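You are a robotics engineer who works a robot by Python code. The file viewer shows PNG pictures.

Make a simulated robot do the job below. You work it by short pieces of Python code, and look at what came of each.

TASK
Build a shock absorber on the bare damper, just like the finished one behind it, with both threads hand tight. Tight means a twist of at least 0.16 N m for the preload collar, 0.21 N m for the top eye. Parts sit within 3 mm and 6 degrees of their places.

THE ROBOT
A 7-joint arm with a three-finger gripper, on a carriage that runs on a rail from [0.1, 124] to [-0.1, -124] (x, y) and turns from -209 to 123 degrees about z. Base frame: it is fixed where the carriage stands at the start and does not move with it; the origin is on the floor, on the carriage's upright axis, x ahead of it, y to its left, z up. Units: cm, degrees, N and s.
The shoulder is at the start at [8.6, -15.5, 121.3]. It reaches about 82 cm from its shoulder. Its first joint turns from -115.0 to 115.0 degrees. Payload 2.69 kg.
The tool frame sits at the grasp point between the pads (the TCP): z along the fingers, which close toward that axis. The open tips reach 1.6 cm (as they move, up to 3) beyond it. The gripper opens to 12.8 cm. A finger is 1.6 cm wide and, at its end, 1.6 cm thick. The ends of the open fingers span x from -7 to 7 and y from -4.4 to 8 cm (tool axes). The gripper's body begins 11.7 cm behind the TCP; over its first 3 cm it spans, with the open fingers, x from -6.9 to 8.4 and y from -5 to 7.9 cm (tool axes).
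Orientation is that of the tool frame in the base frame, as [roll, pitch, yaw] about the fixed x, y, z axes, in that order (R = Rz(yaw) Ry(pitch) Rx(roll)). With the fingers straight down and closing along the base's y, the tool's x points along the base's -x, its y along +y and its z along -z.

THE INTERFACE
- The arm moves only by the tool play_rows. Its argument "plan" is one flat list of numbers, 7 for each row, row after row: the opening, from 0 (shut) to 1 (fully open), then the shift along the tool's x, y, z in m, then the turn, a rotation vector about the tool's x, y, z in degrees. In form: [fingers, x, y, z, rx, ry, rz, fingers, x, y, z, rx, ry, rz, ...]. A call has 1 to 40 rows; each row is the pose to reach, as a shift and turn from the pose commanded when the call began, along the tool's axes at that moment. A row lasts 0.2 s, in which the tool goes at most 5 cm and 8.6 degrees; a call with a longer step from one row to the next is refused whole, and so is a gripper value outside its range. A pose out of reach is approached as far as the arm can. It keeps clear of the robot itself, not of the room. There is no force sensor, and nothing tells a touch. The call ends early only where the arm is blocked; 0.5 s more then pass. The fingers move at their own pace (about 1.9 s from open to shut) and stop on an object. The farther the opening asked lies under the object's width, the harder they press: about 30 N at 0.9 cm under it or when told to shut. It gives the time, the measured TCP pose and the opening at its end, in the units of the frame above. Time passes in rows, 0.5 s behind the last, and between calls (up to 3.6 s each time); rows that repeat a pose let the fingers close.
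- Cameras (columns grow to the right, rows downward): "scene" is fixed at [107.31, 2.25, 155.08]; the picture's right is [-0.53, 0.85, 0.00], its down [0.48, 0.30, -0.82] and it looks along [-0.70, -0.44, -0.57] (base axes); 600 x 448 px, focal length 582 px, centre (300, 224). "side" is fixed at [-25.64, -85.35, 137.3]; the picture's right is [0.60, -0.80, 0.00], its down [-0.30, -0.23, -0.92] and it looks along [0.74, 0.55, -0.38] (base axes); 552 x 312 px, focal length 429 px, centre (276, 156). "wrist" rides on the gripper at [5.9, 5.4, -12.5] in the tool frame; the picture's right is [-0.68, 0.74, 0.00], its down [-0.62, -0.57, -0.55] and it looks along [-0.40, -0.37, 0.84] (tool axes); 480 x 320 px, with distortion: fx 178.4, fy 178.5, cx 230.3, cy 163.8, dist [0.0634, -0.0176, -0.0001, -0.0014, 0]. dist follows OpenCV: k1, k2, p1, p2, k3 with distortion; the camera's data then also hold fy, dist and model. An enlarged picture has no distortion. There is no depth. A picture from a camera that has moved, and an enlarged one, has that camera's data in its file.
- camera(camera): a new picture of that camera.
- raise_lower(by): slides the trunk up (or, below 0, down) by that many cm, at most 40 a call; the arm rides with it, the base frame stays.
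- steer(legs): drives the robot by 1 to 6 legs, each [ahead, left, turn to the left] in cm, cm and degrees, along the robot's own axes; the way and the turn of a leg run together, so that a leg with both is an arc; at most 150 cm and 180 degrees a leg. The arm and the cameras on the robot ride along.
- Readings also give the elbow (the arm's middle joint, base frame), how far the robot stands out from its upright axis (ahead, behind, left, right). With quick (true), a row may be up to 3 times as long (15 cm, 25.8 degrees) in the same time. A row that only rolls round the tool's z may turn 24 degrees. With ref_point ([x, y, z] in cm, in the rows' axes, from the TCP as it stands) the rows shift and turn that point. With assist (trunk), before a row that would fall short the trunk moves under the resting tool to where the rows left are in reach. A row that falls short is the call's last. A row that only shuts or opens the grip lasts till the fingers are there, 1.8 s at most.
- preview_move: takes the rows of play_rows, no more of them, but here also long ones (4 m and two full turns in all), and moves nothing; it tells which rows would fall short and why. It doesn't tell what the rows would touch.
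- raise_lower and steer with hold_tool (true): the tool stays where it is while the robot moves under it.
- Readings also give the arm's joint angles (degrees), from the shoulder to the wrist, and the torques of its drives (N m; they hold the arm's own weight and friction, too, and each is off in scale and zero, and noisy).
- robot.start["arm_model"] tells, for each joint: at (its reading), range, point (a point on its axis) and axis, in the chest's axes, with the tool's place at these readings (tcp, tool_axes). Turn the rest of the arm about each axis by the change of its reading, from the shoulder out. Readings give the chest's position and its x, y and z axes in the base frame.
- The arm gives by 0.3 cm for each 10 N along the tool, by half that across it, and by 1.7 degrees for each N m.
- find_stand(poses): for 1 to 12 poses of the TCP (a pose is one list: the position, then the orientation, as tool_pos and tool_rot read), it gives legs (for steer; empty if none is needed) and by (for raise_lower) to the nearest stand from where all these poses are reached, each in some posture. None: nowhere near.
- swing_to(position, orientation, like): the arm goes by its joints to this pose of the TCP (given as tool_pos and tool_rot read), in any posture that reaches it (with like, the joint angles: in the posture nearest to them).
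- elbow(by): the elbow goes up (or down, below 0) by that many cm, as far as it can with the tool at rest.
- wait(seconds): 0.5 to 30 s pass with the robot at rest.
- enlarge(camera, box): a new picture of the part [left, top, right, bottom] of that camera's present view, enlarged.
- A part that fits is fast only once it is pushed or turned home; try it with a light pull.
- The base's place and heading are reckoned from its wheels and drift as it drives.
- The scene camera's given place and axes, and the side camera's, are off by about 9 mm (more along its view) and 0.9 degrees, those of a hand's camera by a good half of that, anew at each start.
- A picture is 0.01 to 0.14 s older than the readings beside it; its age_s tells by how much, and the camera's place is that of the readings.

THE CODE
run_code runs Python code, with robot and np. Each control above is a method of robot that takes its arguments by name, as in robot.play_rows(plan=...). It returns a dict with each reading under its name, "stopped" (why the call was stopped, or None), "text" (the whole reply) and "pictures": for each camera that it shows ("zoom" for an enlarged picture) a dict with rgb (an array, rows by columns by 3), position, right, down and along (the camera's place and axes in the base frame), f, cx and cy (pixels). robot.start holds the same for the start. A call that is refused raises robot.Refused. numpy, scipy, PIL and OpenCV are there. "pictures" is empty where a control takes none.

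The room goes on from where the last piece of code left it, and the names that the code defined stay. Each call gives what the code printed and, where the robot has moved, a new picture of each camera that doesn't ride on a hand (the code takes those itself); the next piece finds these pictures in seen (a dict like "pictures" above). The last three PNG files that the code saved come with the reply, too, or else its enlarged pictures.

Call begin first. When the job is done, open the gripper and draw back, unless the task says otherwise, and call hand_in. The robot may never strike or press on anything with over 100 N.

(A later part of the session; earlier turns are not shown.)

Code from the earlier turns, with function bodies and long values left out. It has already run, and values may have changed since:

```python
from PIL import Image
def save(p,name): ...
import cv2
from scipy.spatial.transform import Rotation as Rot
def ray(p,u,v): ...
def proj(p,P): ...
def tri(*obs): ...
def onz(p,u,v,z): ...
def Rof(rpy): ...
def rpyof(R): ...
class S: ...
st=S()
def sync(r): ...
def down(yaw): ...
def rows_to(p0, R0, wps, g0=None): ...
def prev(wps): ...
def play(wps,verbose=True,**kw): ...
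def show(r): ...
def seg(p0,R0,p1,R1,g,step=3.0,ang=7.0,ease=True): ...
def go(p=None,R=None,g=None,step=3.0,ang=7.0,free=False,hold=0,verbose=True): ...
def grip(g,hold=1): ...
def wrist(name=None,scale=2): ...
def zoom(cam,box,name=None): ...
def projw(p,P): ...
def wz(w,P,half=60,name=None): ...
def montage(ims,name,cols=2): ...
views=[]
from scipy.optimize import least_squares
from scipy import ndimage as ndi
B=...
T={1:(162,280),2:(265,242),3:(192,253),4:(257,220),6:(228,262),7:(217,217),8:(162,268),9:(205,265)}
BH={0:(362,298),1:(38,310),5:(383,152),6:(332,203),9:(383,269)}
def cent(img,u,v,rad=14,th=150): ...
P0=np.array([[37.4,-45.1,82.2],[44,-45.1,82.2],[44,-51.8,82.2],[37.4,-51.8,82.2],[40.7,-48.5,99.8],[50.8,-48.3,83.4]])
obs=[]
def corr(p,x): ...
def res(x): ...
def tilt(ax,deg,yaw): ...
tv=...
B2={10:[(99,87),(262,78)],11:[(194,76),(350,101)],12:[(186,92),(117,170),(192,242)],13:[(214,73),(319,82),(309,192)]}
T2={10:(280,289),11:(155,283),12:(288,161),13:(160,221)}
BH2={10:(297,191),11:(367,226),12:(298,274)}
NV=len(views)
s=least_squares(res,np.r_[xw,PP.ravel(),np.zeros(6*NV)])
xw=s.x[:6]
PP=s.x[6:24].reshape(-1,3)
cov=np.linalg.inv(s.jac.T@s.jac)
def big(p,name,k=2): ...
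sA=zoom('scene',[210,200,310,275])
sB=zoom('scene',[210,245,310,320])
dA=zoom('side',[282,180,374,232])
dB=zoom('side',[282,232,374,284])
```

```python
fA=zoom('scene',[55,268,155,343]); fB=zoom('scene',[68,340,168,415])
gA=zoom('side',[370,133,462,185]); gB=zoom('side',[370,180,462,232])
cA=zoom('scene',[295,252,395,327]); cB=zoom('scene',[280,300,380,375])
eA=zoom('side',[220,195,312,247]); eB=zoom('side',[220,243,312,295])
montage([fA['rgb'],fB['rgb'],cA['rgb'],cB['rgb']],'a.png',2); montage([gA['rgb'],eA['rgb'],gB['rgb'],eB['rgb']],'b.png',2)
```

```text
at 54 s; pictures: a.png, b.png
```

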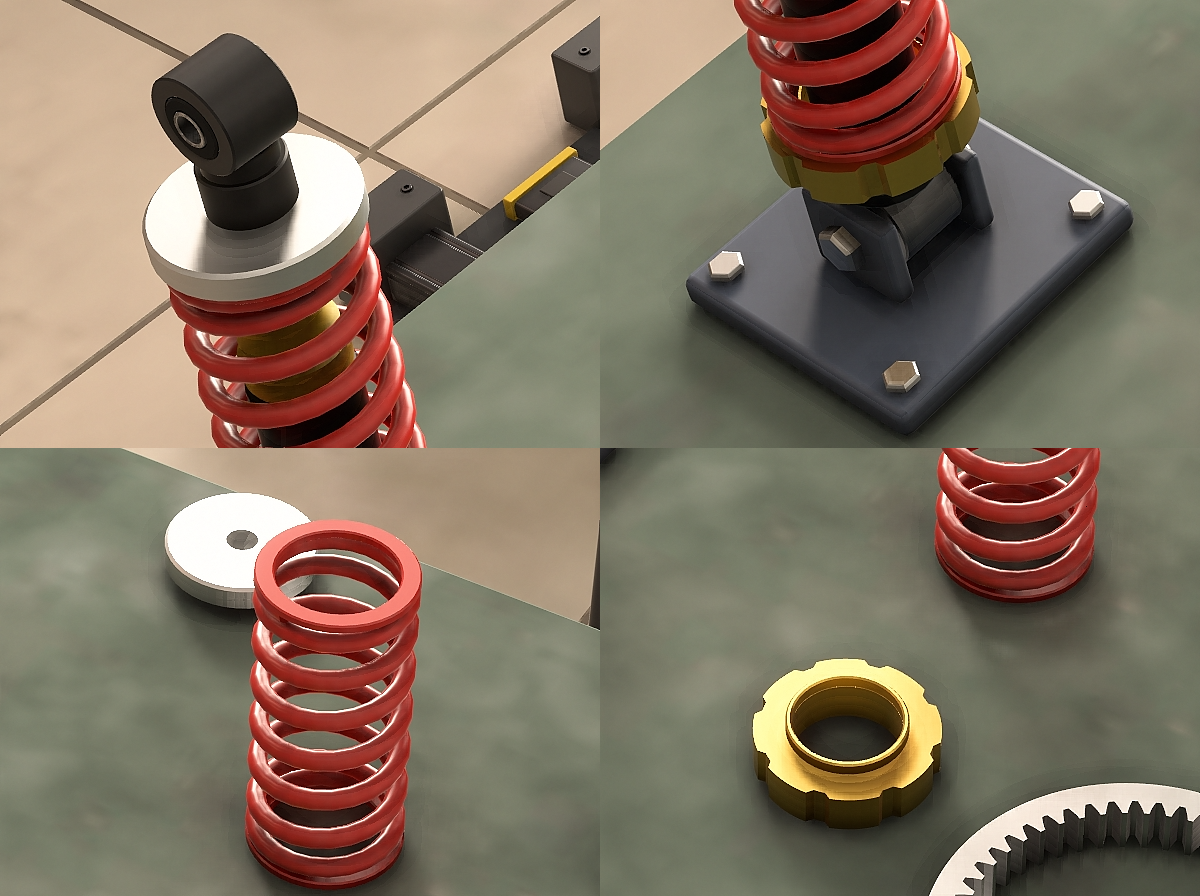

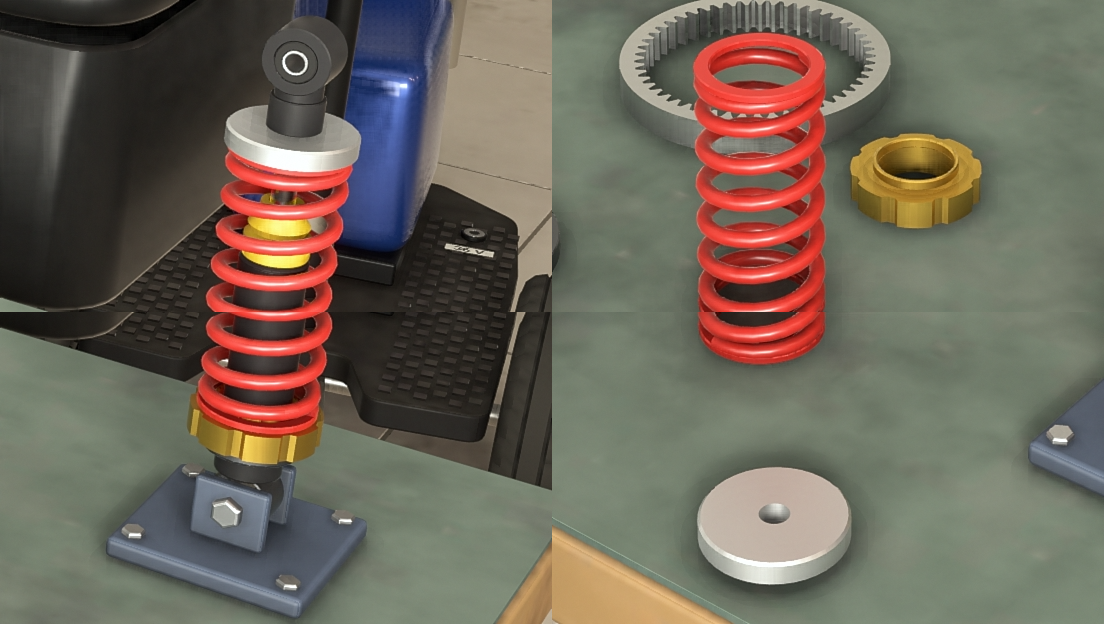

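```python
known=[('s',sA,PP[4],(287,69)),('s',sB,PP[2],(169,287)),('s',sB,PP[1],(341,363)),('s',sB,PP[0],(461,242)),('s',sB,PP[5],(116,429)),
('d',dA,PP[4],(297,38)),('d',dB,PP[0],(136,186)),('d',dB,PP[3],(302,260)),('d',dB,PP[2],(396,165)),('d',dB,PP[5],(403,20))]
free={'ret':[('s',cA,(241,91)),('d',eB,(221,201)),('w',views[4]['z'],(98,229))],
'spr':[('s',cA,(338,120)),('d',eA,(207,61))],
'col':[('s',cB,(247,272)),('d',eA,(364,159)),('w',views[8]['z'],(408,270))],
'f1':[('s',fB,(126,263)),('d',gB,(343,203))],'f0':[('s',fB,(486,202)),('d',gB,(132,217))],'f2':[('s',fB,(301,372)),('d',gB,(191,156))]}
names=list(free)
def res2(x):
    X={'s':x[:6],'d':x[6:12],'w':xw}; P=x[12:].reshape(-1,3); out=[]
    for c,p,Q,uv in known: out+=list((proj(corr(p,X[c]),Q)-uv)/1.2)
    for n,Q in zip(names,P):
        for c,p,uv in free[n]: out+=list((proj(corr(p,X[c]),Q)-uv)/(1.2 if c!='w' else 2.5))
    out+=list(x[:12]/np.array([.7,.7,1.2,.7,.7,.7]*2))
    return np.array(out)
s2=least_squares(res2,np.r_[np.zeros(12),np.array([tri(*[(p,*uv) for c,p,uv in free[n]])[0] for n in names]).ravel()])
xs=s2.x[:6]; xd=s2.x[6:12]; print(xs,xd); FP=dict(zip(names,s2.x[12:].reshape(-1,3))); print(FP); print(s2.fun)
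```

```text
[-0.39  1.21 -2.09  0.14 -0.61  0.26] [-0.39 -0.09 -0.37 -0.29  0.56 -0.39]
{'ret': array([ 28.83, -40.49,  81.39]), 'spr': array([ 38.62, -31.98,  90.63]), 'col': array([ 48.75, -31.98,  81.49]), 'f1': array([ 75.4 , -59.64,  81.14]), 'f0': array([ 68.72, -52.85,  81.16]), 'f2': array([ 75.43, -52.87,  81.15])}
[ 0.6  -0.22  0.49 -1.07  0.04 -0.72 -0.35 -0.16 -0.85  2.13 -0.05 -0.1
  0.57 -0.63 -0.49  0.46 -0.63 -0.29  0.46  0.3   0.47  0.    0.49  0.05
  0.05  0.3  -0.29  0.05 -0.37 -0.07 -0.39 -0.09 -0.44  0.42  0.67  1.69
 -0.33 -0.14 -0.52  0.22  0.18  0.06  0.28 -0.08  0.43  0.15  0.74 -0.25
 -0.56  1.73 -1.74  0.2  -0.87  0.38 -0.55 -0.13 -0.3  -0.41  0.8  -0.56]
at 54 s; pictures: none, as the robot has not moved
```

```python
def CS(p): return corr(p,xs)
def CD(p): return corr(p,xd)
def CW(p): return corr(p,xw)
def circ(c,r,n=360):
    a=np.linspace(0,2*np.pi,n,endpoint=False); return np.array(c)+r*np.stack([np.cos(a),np.sin(a),0*a],1)
def fitring(ob,c0,r0,fixxy=False,fixz=False):
    def f(x):
        c=np.array([c0[0] if fixxy else x[0],c0[1] if fixxy else x[1],c0[2] if fixz else x[2]]); o=[]
        for p,pts in ob:
            for u,v in pts:
                Q=onz(p,u,v,c[2]); o.append(np.linalg.norm(Q[:2]-c[:2])-x[3])
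        return np.r_[o,1e-4*(x-np.r_[c0,r0])]
    s=least_squares(f,np.r_[c0,r0]); return s.x, np.abs(s.fun).max().round(3)
def overlay(p,rings,k=2,col=(0,255,255)):
    im=cv2.resize(np.ascontiguousarray(p['rgb']),None,fx=k,fy=k,interpolation=cv2.INTER_CUBIC)
    for c,r in rings:
        uv=(proj(p,circ(c,r,72))+0.5)*k-0.5
        for q in uv: cv2.circle(im,(int(round(q[0])),int(round(q[1]))),1,col,-1)
    return im
AX=np.array([41.93,-49.09])
def ax(z): return np.r_[AX,z]
print('body top',fitring([(CS(sA),[(254,259),(299,284),(344,257)]),(CD(dA),[(244,219),(285,240),(326,221)])],ax(92.5),1.4,True))
print('rod base',fitring([(CS(sA),[(283,252),(298,263),(314,252)]),(CD(dA),[(271,213),(286,220),(301,213)])],ax(92.5),.5,True))
print('rod thread low',fitring([(CS(sA),[(273,100),(289,109),(306,100)]),(CD(dA),[(280,67),(295,74),(310,67)])],ax(98),.5,True))
print('flange top',fitring([(CS(sB),[(245,166),(311,206),(376,166)]),(CD(dB),[(215,84),(273,114),(332,86)])],ax(85.5),2.1,True))
print('thread top',fitring([(CS(sB),[(261,150),(310,178),(359,150)]),(CD(dB),[(231,64),(275,84),(319,64)])],ax(86),1.5,True))
print('collar lip',fitring([(CS(cB),[(186,272),(247,316),(309,272),(247,229)]),(CD(eA),[(321,159),(364,181),(406,159),(364,139)])],FP['col'],1.7))
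print('collar bore',fitring([(CS(cB),[(192,272),(247,311),(303,272),(247,232)]),(CD(eA),[(326,159),(364,177),(402,159),(364,141)])],FP['col'],1.5))
print('collar top',fitring([(CS(cB),[(153,283),(247,351),(343,283),(247,211)]),(CD(eA),[(299,166),(364,200),(429,166),(364,133)])],FP['col'],2.6))
print('collar bottom',fitring([(CS(cB),[(155,312),(247,380),(341,312)]),(CD(eA),[(301,194),(364,228),(427,194)])],FP['col'],2.6,True))
print('spring top o',fitring([(CS(cA),[(254,124),(338,180),(422,124),(338,72)]),(CD(eA),[(143,62),(207,92),(273,62),(207,32)])],FP['spr'],2.2))
print('spring top i',fitring([(CS(cA),[(274,124),(338,167),(402,124),(338,84)]),(CD(eA),[(158,62),(207,85),(257,62),(207,39)])],FP['spr'],1.7))
print('spring bottom',fitring([(CS(cB),[(335,105),(415,154),(493,105)]),(CD(eB),[(146,20),(210,52),(273,20)])],FP['spr']-[0,0,10],2.2))
print('ret top',fitring([(CS(cA),[(164,93),(241,45),(230,143)]),(CD(eB),[(145,206),(221,254),(299,206),(221,155)])],FP['ret'],2.4))
print('ret hole',fitring([(CS(cA),[(227,91),(241,82),(255,91),(241,101)]),(CD(eB),[(207,201),(221,211),(236,201),(221,191)])],FP['ret'],.5))
print('ret low',fitring([(CD(eB),[(147,225),(221,272),(297,225)]),(CS(cA),[(230,159)])],FP['ret'],2.4,True))
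FX=np.array([72.06,-56.25])
print('fin ret top',fitring([(CS(fA),[(144,215),(255,284),(367,200)]),(CD(gA),[(224,126),(292,154),(361,132)])],np.r_[FX,97],2.4))
print('fin eye base',fitring([(CS(fA),[(205,205),(250,232),(298,195)]),(CD(gA),[(266,123),(294,137),(324,126)])],np.r_[FX,97],1))
print('fin collar bottom',fitring([(CS(fB),[(270,204),(377,125),(190,182)]),(CD(gB),[(190,125),(255,152),(320,129)])],np.r_[FX,85],2.6))
print('fin eye centre',tri((CS(fA),188,128),(CD(gA),294,62)))
```

```text
body top (array([ 41.93, -49.09,  92.36,   1.38]), np.float64(0.026))
rod base (array([ 41.93, -49.09,  92.58,   0.5 ]), np.float64(0.081))
rod thread low (array([ 41.93, -49.09,  98.16,   0.5 ]), np.float64(0.021))
flange top (array([ 41.93, -49.09,  85.4 ,   2.07]), np.float64(0.097))
thread top (array([ 41.93, -49.09,  86.21,   1.56]), np.float64(0.05))
collar lip (array([ 48.75, -31.97,  81.48,   1.71]), np.float64(0.068))
collar bore (array([ 48.76, -31.98,  81.52,   1.53]), np.float64(0.114))
collar top (array([ 48.76, -31.97,  81.19,   2.69]), np.float64(0.073))
collar bottom (array([ 48.75, -31.98,  79.9 ,   2.65]), np.float64(0.089))
spring top o (array([ 38.74, -31.93,  90.54,   2.4 ]), np.float64(0.136))
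spring top i (array([ 38.72, -31.93,  90.54,   1.83]), np.float64(0.1))
spring bottom (array([ 38.58, -32.03,  80.05,   2.47]), np.float64(0.024))
ret top (array([ 28.86, -40.49,  81.3 ,   2.61]), np.float64(0.034))
ret hole (array([ 28.86, -40.48,  81.39,   0.5 ]), np.float64(0.04))
ret low (array([ 28.83, -40.49,  80.52,   2.54]), np.float64(0.019))
fin ret top (array([ 72.34, -56.1 ,  97.92,   2.7 ]), np.float64(0.094))
fin eye base (array([ 72.27, -56.25,  98.09,   1.14]), np.float64(0.101))
fin collar bottom (array([ 72.09, -56.25,  85.46,   2.73]), np.float64(0.095))
fin eye centre (array([ 73.03, -56.03, 100.84]), [0.46, 0.46])
at 54 s; pictures: none, as the robot has not moved
```

```python
def fz(cam,P,k=6,name=None):
    base=CS(robot.start['pictures']['scene']) if cam=='scene' else CD(robot.start['pictures']['side'])
    W,H=(600,448) if cam=='scene' else (552,312)
    u,v=proj(base,P); hx,hy=W/k/2,H/k/2
    u=min(max(u,hx),W-hx); v=min(max(v,hy),H-hy)
    z=zoom(cam,[u-hx,v-hy,u+hx,v+hy],name)
    return CS(z) if cam=='scene' else CD(z)
def marks(p,pts,k=1,col=(255,0,255),im=None):
    if im is None: im=cv2.resize(np.ascontiguousarray(p['rgb']),None,fx=k,fy=k,interpolation=cv2.INTER_CUBIC)
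    for q in (proj(p,np.atleast_2d(pts))+0.5)*k-0.5: cv2.drawMarker(im,(int(round(q[0])),int(round(q[1]))),col,cv2.MARKER_CROSS,7,1)
    return im
def mpose(r=None):
    r=r or st.last; return np.array(r['tool_pos'],float),Rof(r['tool_rot'])
FD=[np.array([np.cos(a),np.sin(a),0]) for a in np.radians([90,210,330])]
go([40,-48,107],down(180),verbose=False)
ims=[];ims2=[]
for g in [0.42,0.17]:
    r=grip(g,2); p,R=mpose(); wd=r['grip_width']
    pts=[p+R@(d*(wd/2+.8)+[0,0,z]) for d in FD for z in (0,1,2,3)]
    a=fz('scene',p+[0,0,1],4); b=fz('side',p+[0,0,1],3)
    ims+=[marks(a,pts),marks(b,pts)]; ims2.append(wrist()['rgb'])
montage(ims,'a.png'); montage(ims2,'b.png')
```

```text
t 56.5 pos [40.02, -47.9, 107.23] rot [179.8, 0.1, 179.9] w 5.42 err [0.02 0.1  0.23] q [-17.4, 69.5, 17.8, 118.4, -13.1, 51.1, -65.7] tq [-0.97, -0.84, -13.13, -5.26, -0.06, -0.01, 0.05]
t 57.7 pos [40.02, -47.9, 107.23] rot [179.8, 0.1, 179.9] w 2.2 err [0.02 0.1  0.23] q [-17.4, 69.5, 17.8, 118.4, -13.1, 51.1, -65.7] tq [-0.98, -0.89, -13.13, -5.23, -0.06, 0.0, 0.04]
at 58 s; pictures: scene, side, a.png, b.png
```

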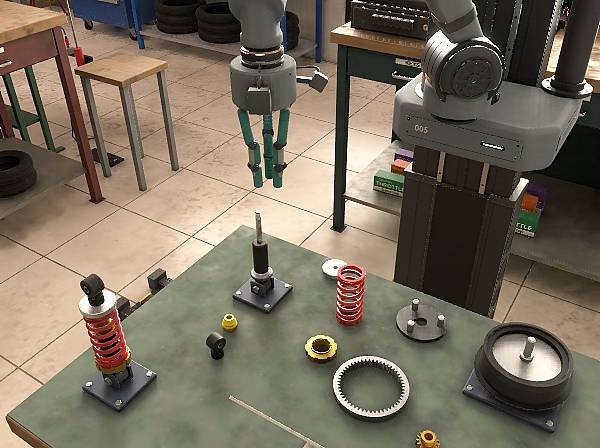

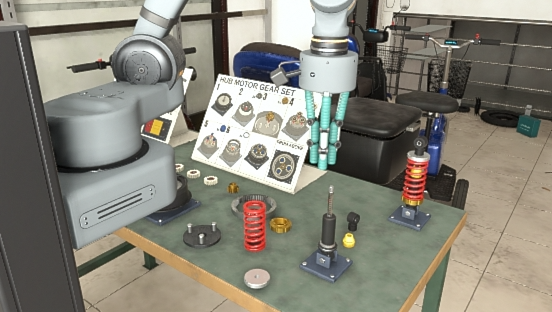

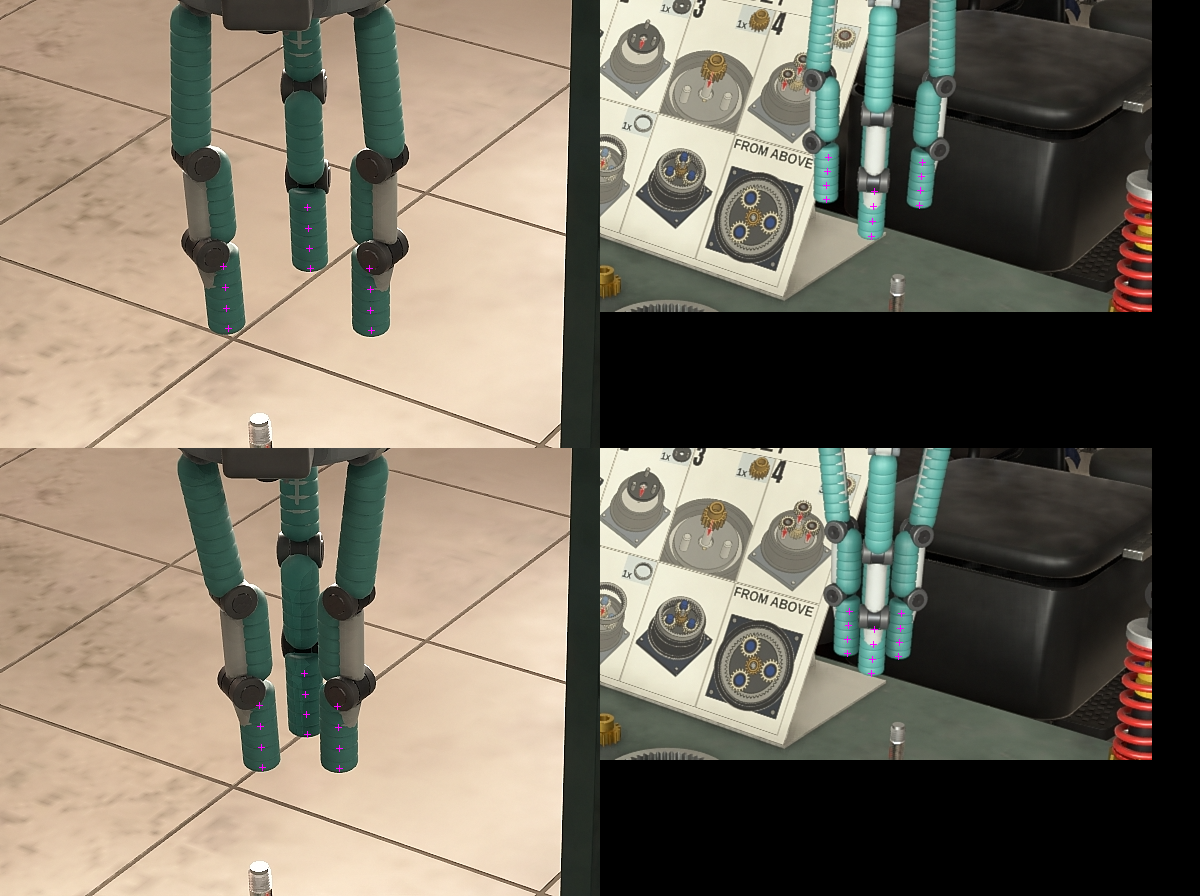

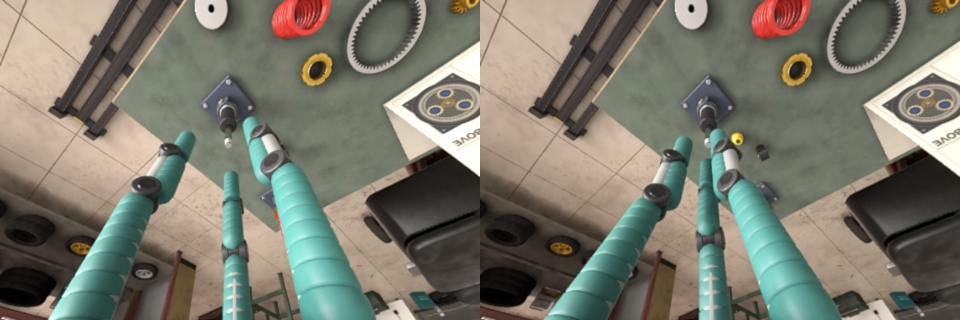

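```python
COL=np.array([48.76,-31.97])
go([*COL,107],down(230),g=0.58,verbose=False)
r=go([*COL,96],down(230),hold=2)
w=wrist('a.png'); zc=CW(wz(w,[*COL,81],45))
Image.fromarray(overlay(zc,[([*COL,81.22],2.68),([*COL,81.5],1.52),([*COL,81.5],1.71)])).save('b.png')
sc=CS(robot.start['pictures']['scene'])
print(fitring([(sc,[(333,385),(409,385),(371,355),(371,413)])],[50,-21,81.5],6,fixz=True))
```

```text
t 61.9 pos [48.57, -31.83, 96.15] rot [179.9, 0.1, -129.9] w 7.37 err [-0.19  0.14  0.15] q [-32.1, 54.2, 35.9, 122.1, -6.3, 25.5, -78.7] tq [-1.34, -0.52, -15.97, -2.88, -0.07, -0.07, 0.0]
(array([ 51.45, -21.17,  81.5 ,   5.96]), np.float64(0.108))
at 62 s; pictures: scene, side, a.png, b.png
```

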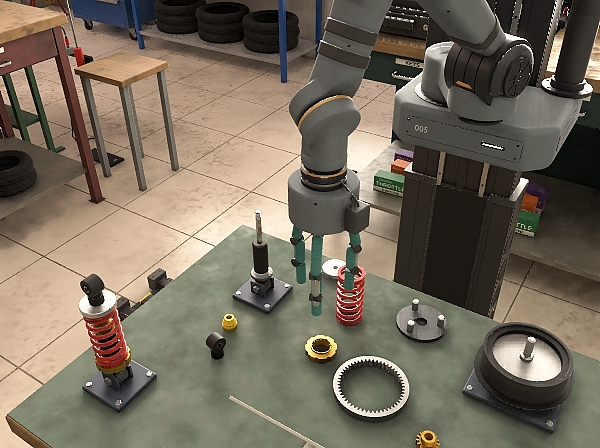

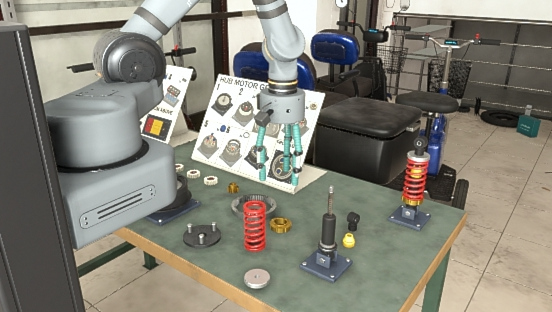

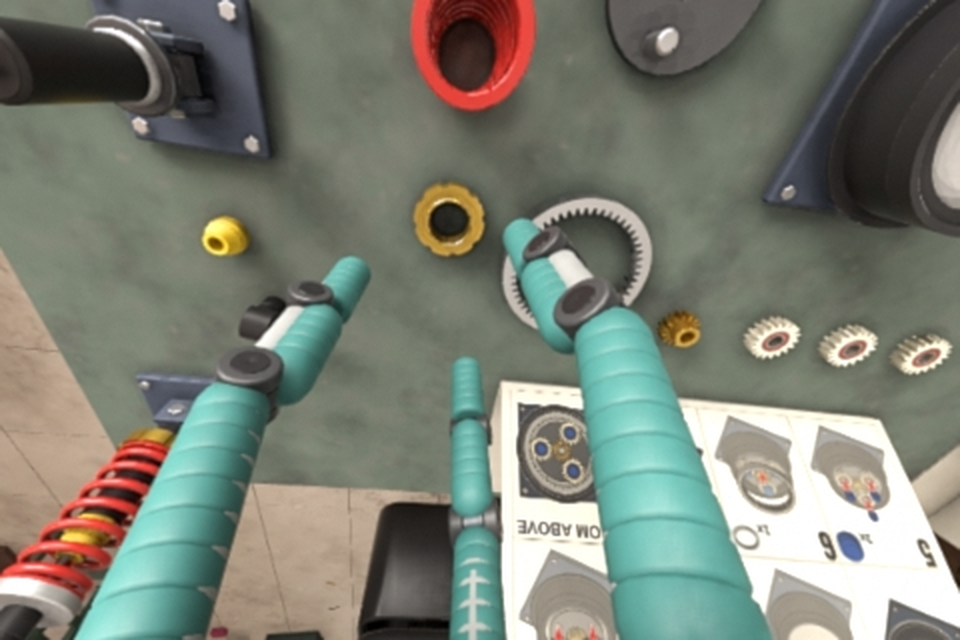

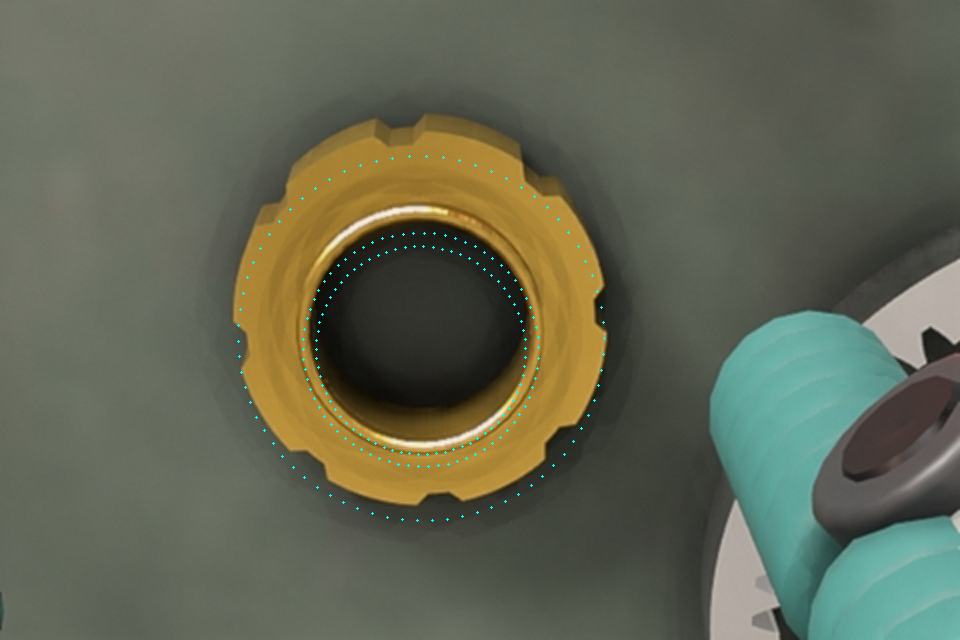

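```python
V2=[]
def grab(Ps,half=45):
    w=wrist(); return [wz(w,P,half) for P in Ps]
a=grab([[*COL,81],[45,-49,81.3],[68.7,-55,81.2]]); V2.append(a)
go(R=down(110),ang=20,hold=2,verbose=True)
a=grab([[*COL,81],[45,-49,81.3],[38.6,-32,88]]); V2.append(a)
go(R=down(-10),ang=20,hold=2,verbose=True)
a=grab([[*COL,81],[45,-49,81.3],[38.6,-32,88]]); V2.append(a)
montage([z['rgb'] for a in V2 for z in a],'a.png',3)
```

```text
t 64.3 pos [48.72, -31.85, 96.18] rot [179.9, 0.0, 109.9] w 7.37 err [-0.04  0.12  0.18] q [-43.0, 67.7, 38.3, 114.5, -7.8, 31.4, 37.2] tq [-0.94, -1.61, -16.76, -3.92, 0.05, 0.02, -0.02]
t 66.4 pos [48.68, -31.83, 96.18] rot [-179.7, -0.2, -10.3] w 7.37 err [-0.08  0.14  0.18] q [-52.7, 78.7, 41.0, 107.2, -8.8, 36.7, 154.3] tq [-0.78, -1.23, -17.8, -4.17, -0.15, -0.08, 0.0]
at 66 s; pictures: scene, side, a.png
```

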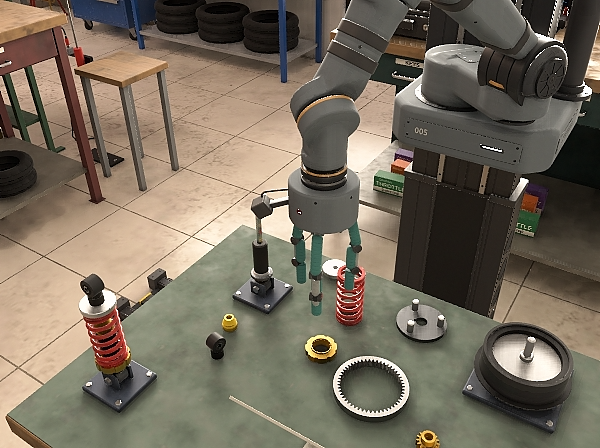

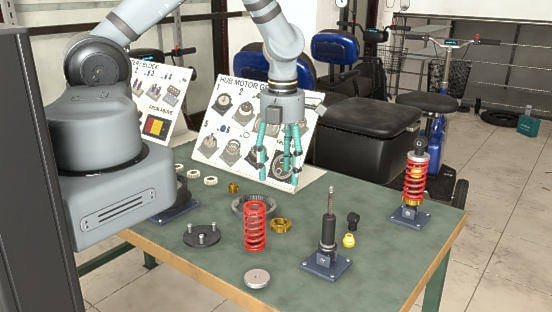

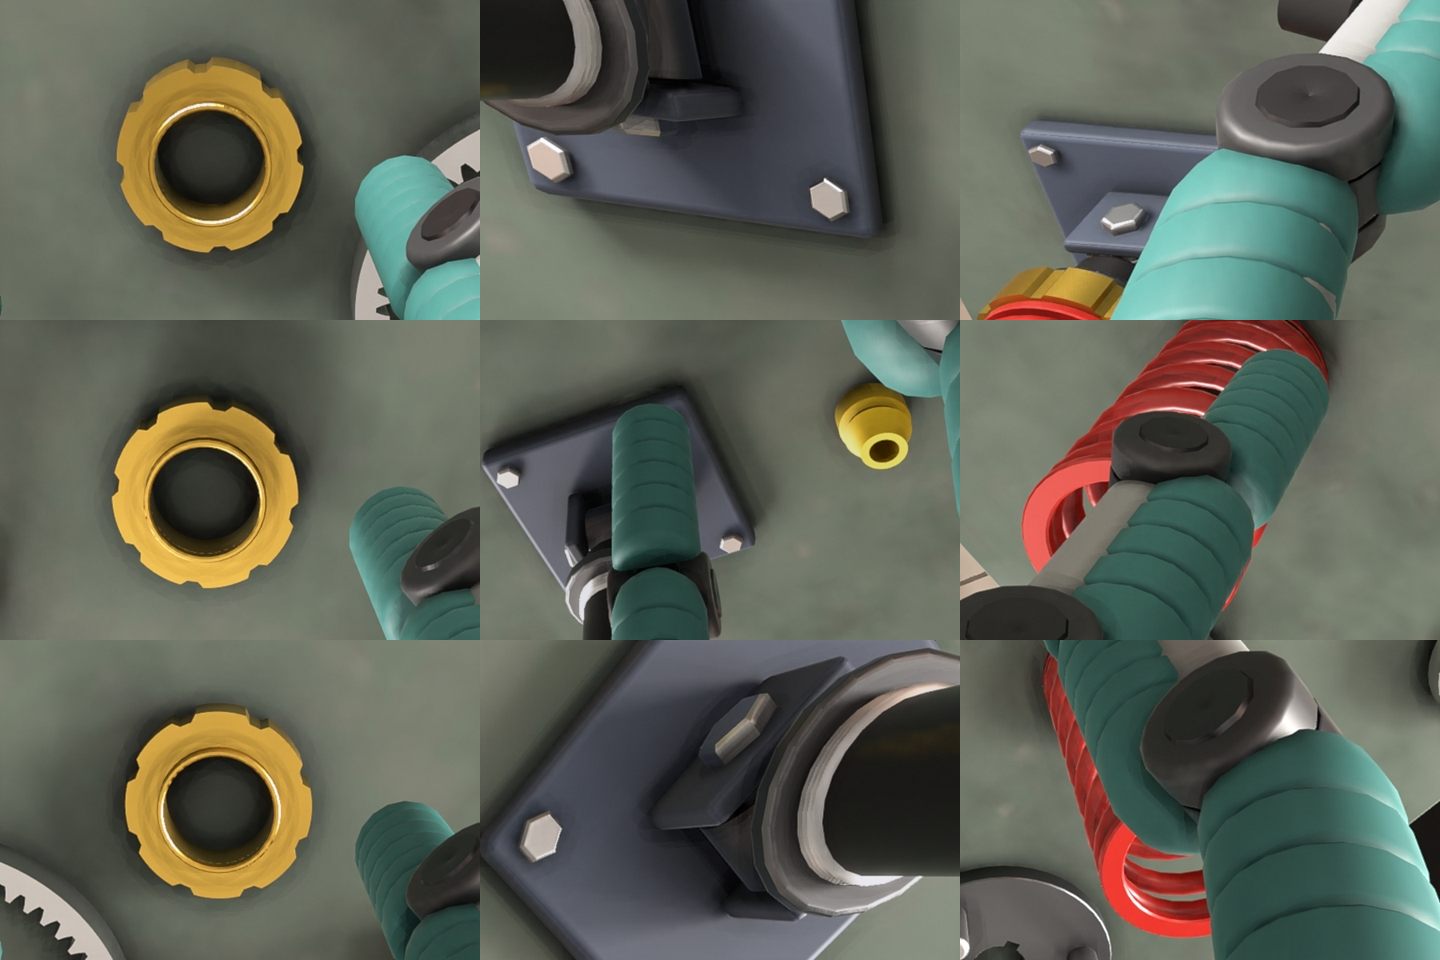

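```python
oc=[(CW(V2[0][0]),210,165),(CW(V2[1][0]),207,179),(CW(V2[2][0]),220,172)]
print(tri(*oc)); print([onz(*o,81.5) for o in oc])
print(onz(CW(V2[0][1]),66,160,81.3),onz(CW(V2[0][1]),347,200,81.3),onz(CW(V2[0][2]),82,156,81.3))
print(onz(CW(V2[1][1]),27,159,81.3),onz(CW(V2[1][1]),251,225,81.3),onz(CW(V2[1][1]),404,130,82.35),onz(CW(V2[2][1]),61,196,81.3))
print(PP)
print(st.last['text'])
```

```text
(array([ 48.55, -32.08,  81.17]), [0.07, 0.08, 0.05])
[array([ 48.43, -32.01,  81.5 ]), array([ 48.66, -32.03,  81.5 ]), array([ 48.57, -32.18,  81.5 ])]
[ 45.06 -52.52  81.3 ] [ 45.1  -45.77  81.3 ] [ 68.36 -59.59  81.3 ]
[ 38.43 -45.79  81.3 ] [ 45.16 -52.58  81.3 ] [ 52.17 -49.19  82.35] [ 45.24 -45.88  81.3 ]
[[ 38.57 -45.73  81.33]
 [ 45.3  -45.74  81.32]
 [ 45.25 -52.48  81.31]
 [ 38.53 -52.44  81.27]
 [ 41.94 -49.09  99.24]
 [ 52.3  -49.05  82.39]]
t: 66.4
tool_pos: [48.68, -31.83, 96.18]
tool_rot: [-179.7, -0.2, -10.3]
grip_width: 7.37
joint angles: [-52.7, 78.7, 41.0, 107.2, -8.8, 36.7, 154.3]
joint torques: [-0.78, -1.23, -17.8, -4.17, -0.15, -0.08, 0.0]
elbow: [34.8, -25.04, 142.65]
joints allow a turn about the tool's z of: [20.0, -340.0]
trunk travel left (down, up): [-85.0, 14.0]
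robot x, y, heading: [0.01, -28.43, 0.1]
stands out: [55.7, 21.8, 173.4, 116.6]
chest position: [0.02, -28.43, 122.77]
chest axes: [[1.0, 0.0, 0.0], [0.0, 1.0, 0.0], [0.0, 0.0, 1.0]]
at 66 s; pictures: none, as the robot has not moved
```

```python
N=np.array([onz(zc,u/2,v/2,81.0) for u,v in [(400,140),(538,188),(597,312),(558,433),(440,495),(315,456),(245,345),(280,212)]]); c=N.mean(0)
an=np.degrees(np.arctan2(N[:,1]-c[1],N[:,0]-c[0])); print(c,an,an%45)
n0=np.degrees(np.angle(np.exp(1j*np.radians(an*8)).mean()))/8; print(n0)
# fingers at yaw-90 +120k ; want (yaw-90-n0) mod 15 = 7.5
yaw0=230+(((n0+90+7.5)-230+7.5)%15-7.5); print(yaw0)
COL=np.array([48.55,-32.08])
def settle(target,R=None,tol=0.04,n=3,zonly=False,xyonly=False):
    for i in range(n):
        p,Rm=mpose(); e=np.array(target)-p
        if xyonly: e[2]=0
        dR=np.eye(3) if R is None else R@Rm.T
        if np.abs(e).max()<tol and np.degrees(Rot.from_matrix(dR).magnitude())<0.15: break
        go(st.p+e,dR@st.R,verbose=False,hold=1)
    show(st.last)
go(R=down(110),ang=20,verbose=False); go(R=down(yaw0),ang=20,verbose=False)
go([*COL,86],down(yaw0),g=0.56,step=2,hold=1)
settle([*COL,86],down(yaw0))
a=fz('scene',[*COL,82],6); b=fz('side',[*COL,82],6); p,R=mpose(); wd=st.last['grip_width']
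pts=[p+R@(d*(wd/2+.8)+[0,0,z]) for d in FD for z in (2.8,)]
w=wrist(); zc2=CW(wz(w,[*COL,81],60))
montage([marks(a,pts),marks(b,pts),overlay(zc2,[([*COL,81.0],2.68),([*COL,81.3],1.71)],k=1)],'a.png')
```

```text
[ 48.53 -31.98  81.  ] [-166.91  146.85  102.05   58.97   12.61  -32.89  -77.03 -122.18] [13.09 11.85 12.05 13.97 12.61 12.11 12.97 12.82]
12.682239472234327
230.18223947223433
t 72.4 pos [48.6, -31.95, 86.3] rot [-180.0, 0.1, -129.8] w 7.16 err [0.05 0.13 0.3 ] q [-27.7, 48.8, 52.3, 122.0, 0.2, 6.5, -74.8] tq [-1.28, -0.31, -16.95, -0.9, 0.0, -0.06, 0.0]
t 73.8 pos [48.42, -32.23, 86.07] rot [179.8, -0.2, -129.6] w 7.14 err [-0.06  0.03  0.2 ] q [-27.7, 48.9, 52.7, 121.7, -3.7, 6.7, -71.1] tq [-1.13, -1.3, -16.47, -1.8, -0.13, 0.07, 0.05]
at 74 s; pictures: scene, side, a.png
```

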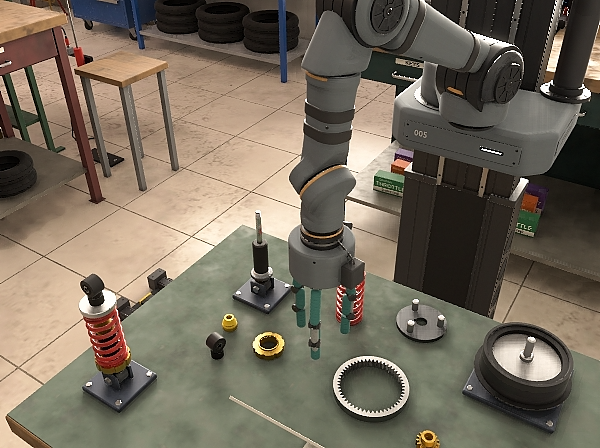

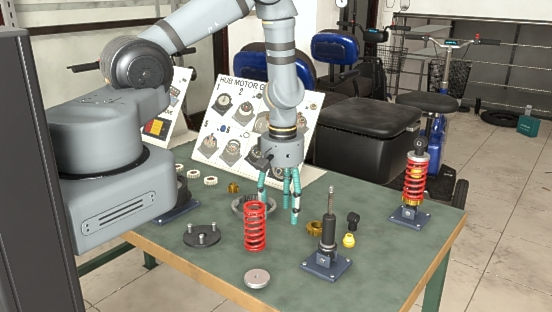

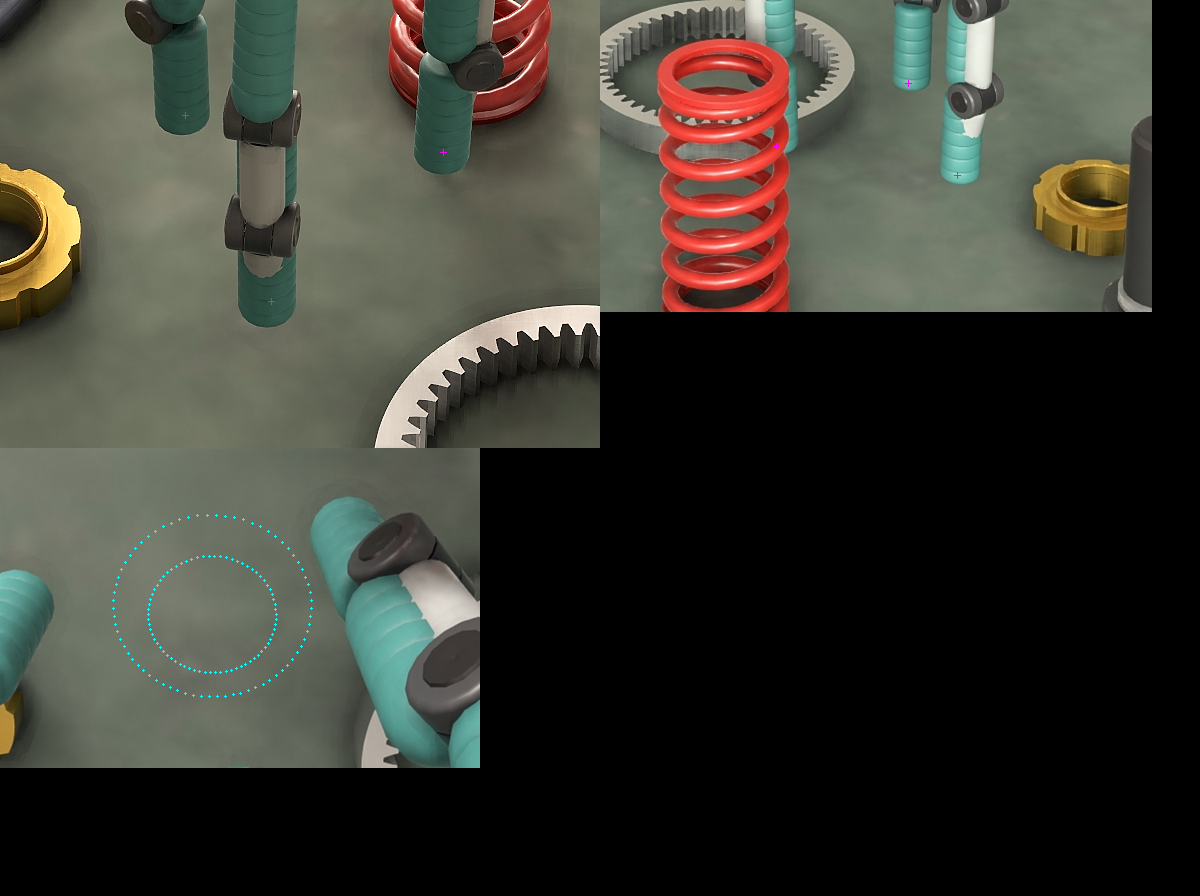

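```python
print(st.last['text'])
go([*COL,97],down(yaw0),step=2,hold=1)
s0=robot.start['pictures']['scene']['rgb'].astype(int); s1=robot.camera(camera='scene')['pictures']['scene']['rgb'].astype(int)
Image.fromarray(np.clip(np.abs(s1-s0)*3,0,255).astype(np.uint8)).resize((1200,896)).save('a.png')
c=onz(sc,268,342,81.3); print(c)
a=fz('scene',c,6); b=fz('side',c,6); w=wrist(); zc=CW(wz(w,c,45))
montage([a['rgb'],b['rgb'],zc['rgb'],w['rgb']],'b.png')
```

```text
t: 73.8
tool_pos: [48.42, -32.23, 86.07]
tool_rot: [179.8, -0.2, -129.6]
grip_width: 7.14
joint angles: [-27.7, 48.9, 52.7, 121.7, -3.7, 6.7, -71.1]
joint torques: [-1.13, -1.3, -16.47, -1.8, -0.13, 0.07, 0.05]
elbow: [43.16, -30.05, 136.95]
joints allow a turn about the tool's z of: [250.0, -270.0]
trunk travel left (down, up): [-84.0, 15.0]
robot x, y, heading: [0.01, -28.43, 0.1]
stands out: [55.6, 21.8, 173.4, 116.6]
chest position: [-0.02, -28.3, 122.37]
chest axes: [[1.0, 0.0, 0.0001], [0.0, 1.0, 0.0], [-0.0001, 0.0, 1.0]]
t 75.9 pos [48.56, -31.9, 97.1] rot [-179.8, 0.4, -129.8] w 7.14 err [0.01 0.18 0.1 ] q [-24.8, 44.8, 30.5, 126.6, -6.1, 26.1, -77.3] tq [-0.97, -1.33, -14.03, -3.52, -0.19, 0.07, 0.06]
[ 52.74 -40.29  81.3 ]
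at 76 s; pictures: scene, side, a.png, b.png
```

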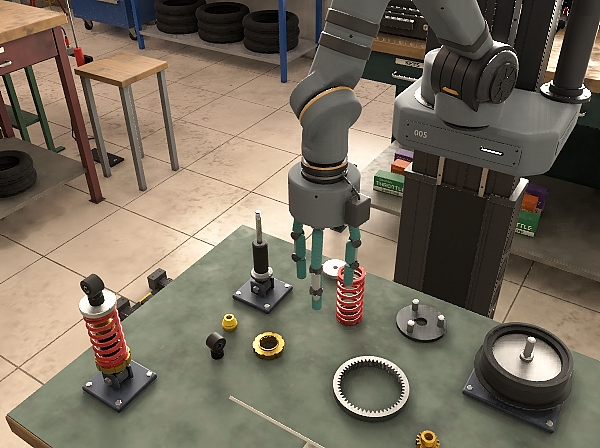

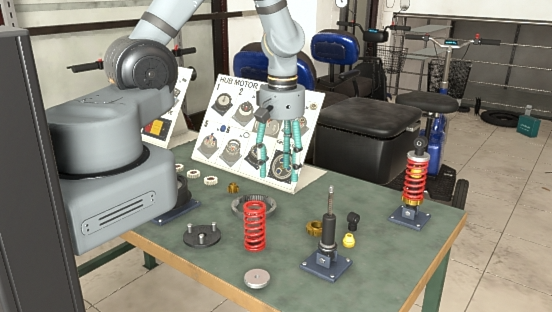

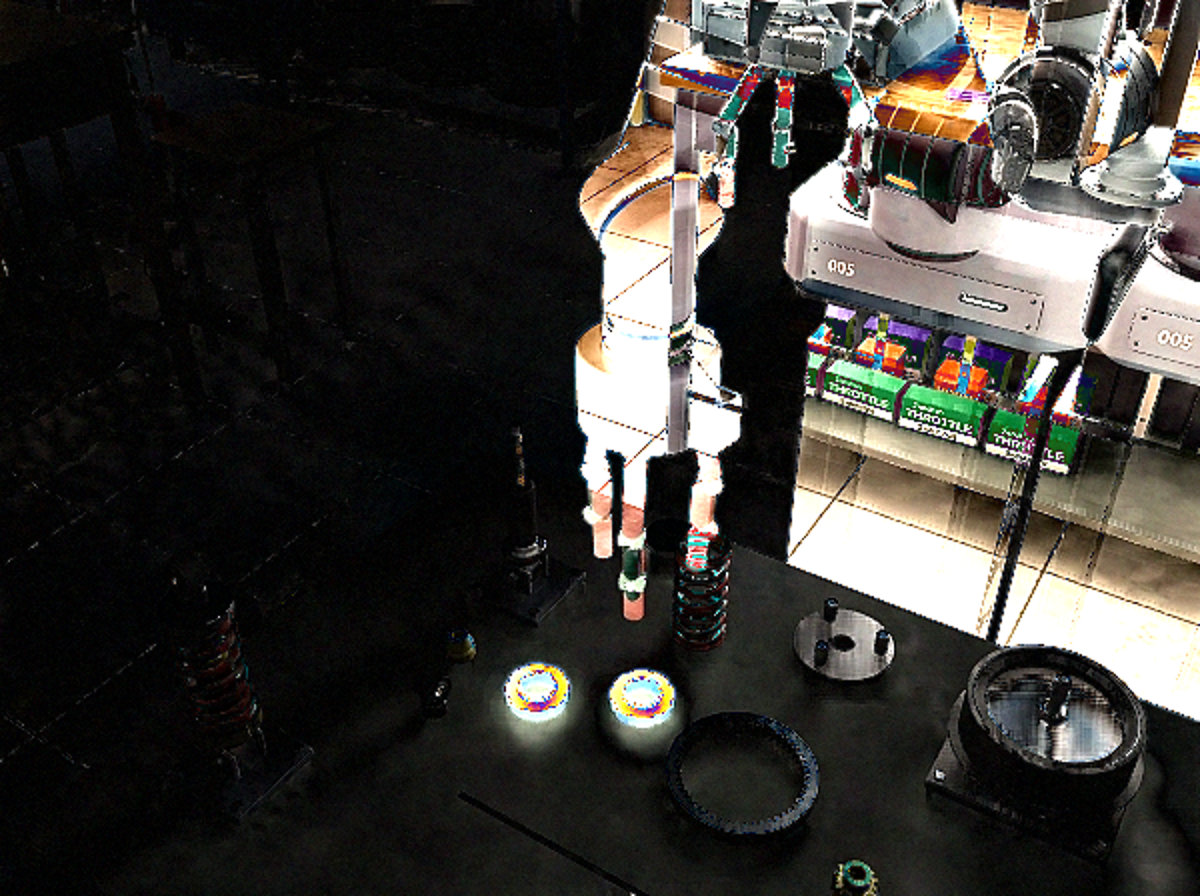

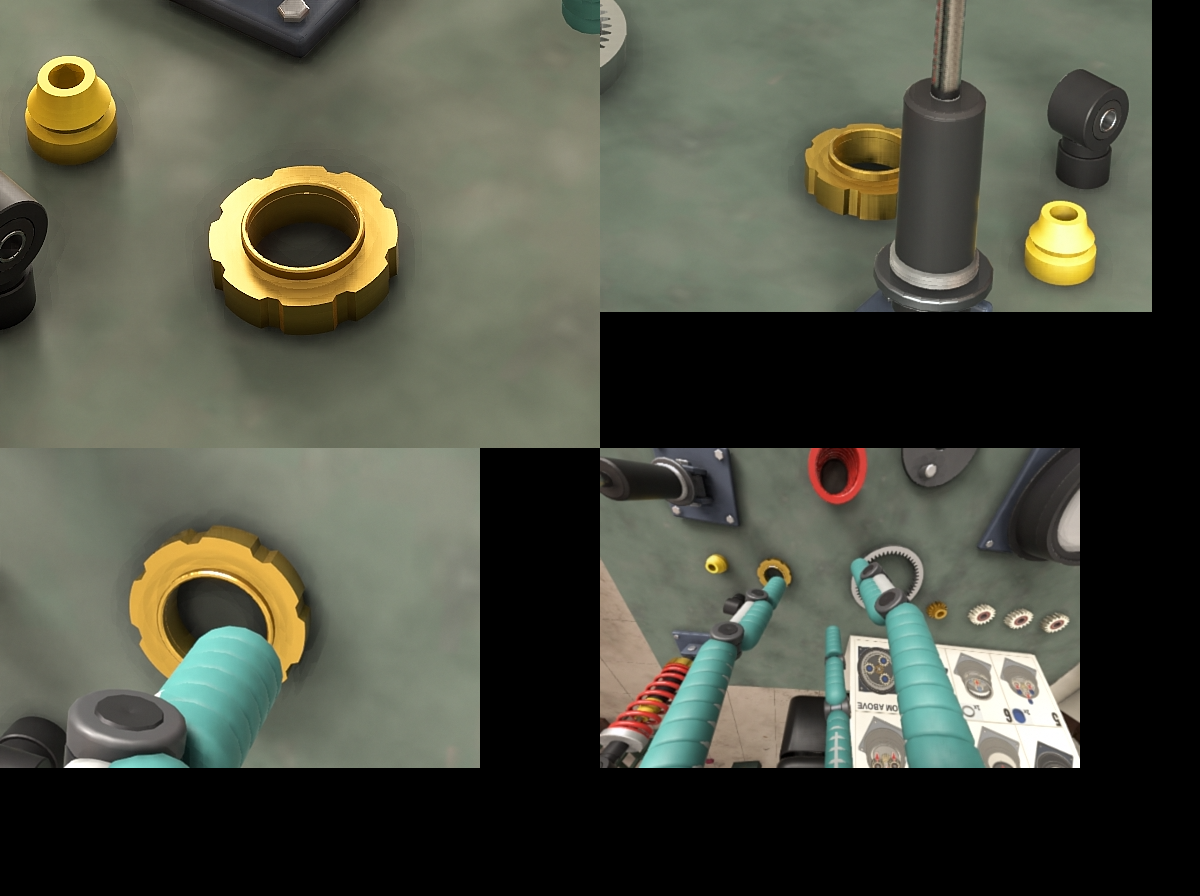

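```python
go([50,-38,104],down(200),verbose=False)
r=robot.raise_lower(by=-10,hold_tool=True); print(r['text']); sync(r)
COL=np.array([52.55,-40.4])
go([*COL,95],down(180),step=2,hold=2)
w=wrist(); zc=CW(wz(w,[*COL,81],45))
Image.fromarray(overlay(zc,[([*COL,81.1],2.68),([*COL,81.4],1.71)])).save('a.png')
```

```text
t: 79.9
tool_pos: [50.03, -38.05, 104.19]
tool_rot: [179.9, 0.2, -159.9]
grip_width: 7.1
joint angles: [-16.9, 43.3, 12.9, 104.2, -20.3, 74.1, -67.3]
joint torques: [-1.03, -0.9, -12.5, -5.99, 0.05, -0.06, 0.07]
elbow: [29.53, -28.46, 139.42]
trunk travel left (down, up): [-74.0, 25.0]
robot x, y, heading: [0.01, -28.43, 0.1]
stands out: [56.3, 21.8, 173.4, 116.6]
chest position: [-0.04, -28.43, 112.53]
chest axes: [[1.0, 0.0, 0.0], [0.0, 1.0, 0.0], [0.0, 0.0, 1.0]]
t 81.8 pos [52.43, -40.3, 94.91] rot [-179.8, 0.0, 179.9] w 7.14 err [-0.12  0.1  -0.09] q [-19.5, 47.8, 27.8, 105.2, -14.7, 54.8, -42.6] tq [-1.44, -0.57, -16.28, -5.11, -0.13, -0.1, 0.06]
at 82 s; pictures: scene, side, a.png
```

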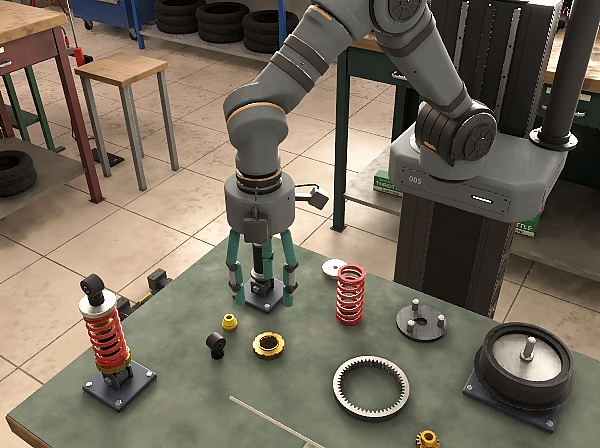

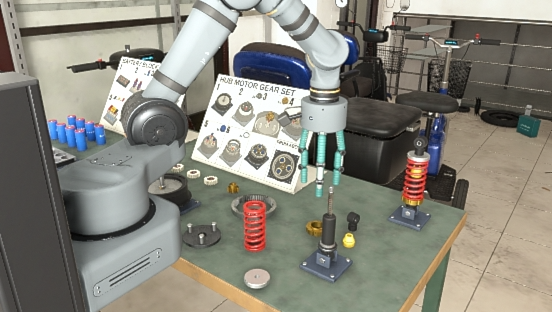

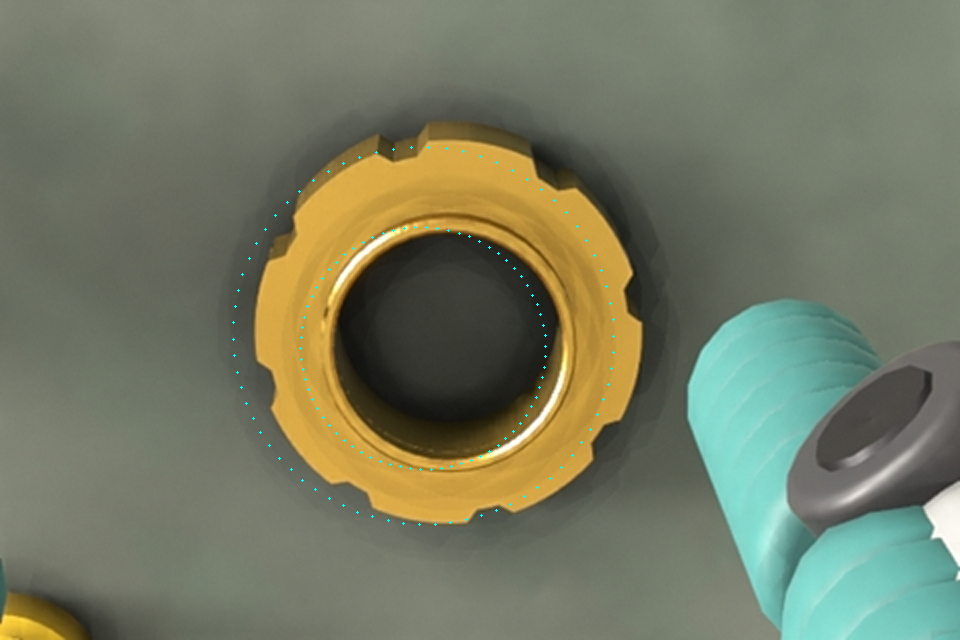

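```python
c=onz(zc,224,173,81.4); print(c)
N=np.array([onz(zc,u/2,v/2,81.1) for u,v in [(400,160),(548,186),(626,303),(603,428),(490,508),(352,485),(274,385),(290,245)]]); print(N.mean(0))
an=np.degrees(np.arctan2(N[:,1]-c[1],N[:,0]-c[0])); n0=np.degrees(np.angle(np.exp(1j*np.radians(an*8)).mean()))/8
yaw0=180+(((n0+90+7.5)-180+7.5)%15-7.5); print(n0,yaw0)
COL=c[:2]
go([*COL,89],down(yaw0),step=1.5,hold=1)
go([*COL,85.2],down(yaw0),step=1,hold=1)
def tipview(P,rings,name='a.png',tipz=2.8,half=60):
    a=fz('scene',P,6); b=fz('side',P,6); p,R=mpose(); wd=st.last['grip_width']
    pts=[p+R@(d*(wd/2+.8)+[0,0,tipz]) for d in FD]
    w=wrist(); z=CW(wz(w,P,half))
    A=marks(a,pts,im=overlay(a,rings,k=1)); Bm=marks(b,pts,im=overlay(b,rings,k=1)); Z=marks(z,pts,im=overlay(z,rings,k=1))
    M=np.zeros((632,1152,3),np.uint8); M[:448,:600]=A; M[:312,600:]=Bm; M[312:,600:1080]=Z
    Image.fromarray(M).save(name); return a,b,z
_=tipview([*COL,82],[([*COL,81.1],2.68)])
```

```text
[ 52.74 -40.08  81.4 ]
[ 52.76 -40.11  81.1 ]
15.394578391568201 172.8945783915682
t 83.5 pos [52.61, -40.14, 89.04] rot [-179.9, -0.4, 172.8] w 7.12 err [-0.13 -0.06  0.04] q [-21.9, 50.4, 36.4, 106.8, -11.5, 43.2, -32.3] tq [-1.46, -0.49, -17.64, -4.27, -0.04, -0.08, 0.05]
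t 85.1 pos [52.69, -39.95, 85.25] rot [-180.0, -0.3, 172.9] w 7.18 err [-0.05  0.13  0.05] q [-22.6, 51.2, 42.2, 107.0, -9.7, 36.1, -30.5] tq [-1.46, -0.26, -17.53, -3.6, 0.03, -0.04, 0.08]
at 85 s; pictures: scene, side, a.png
```

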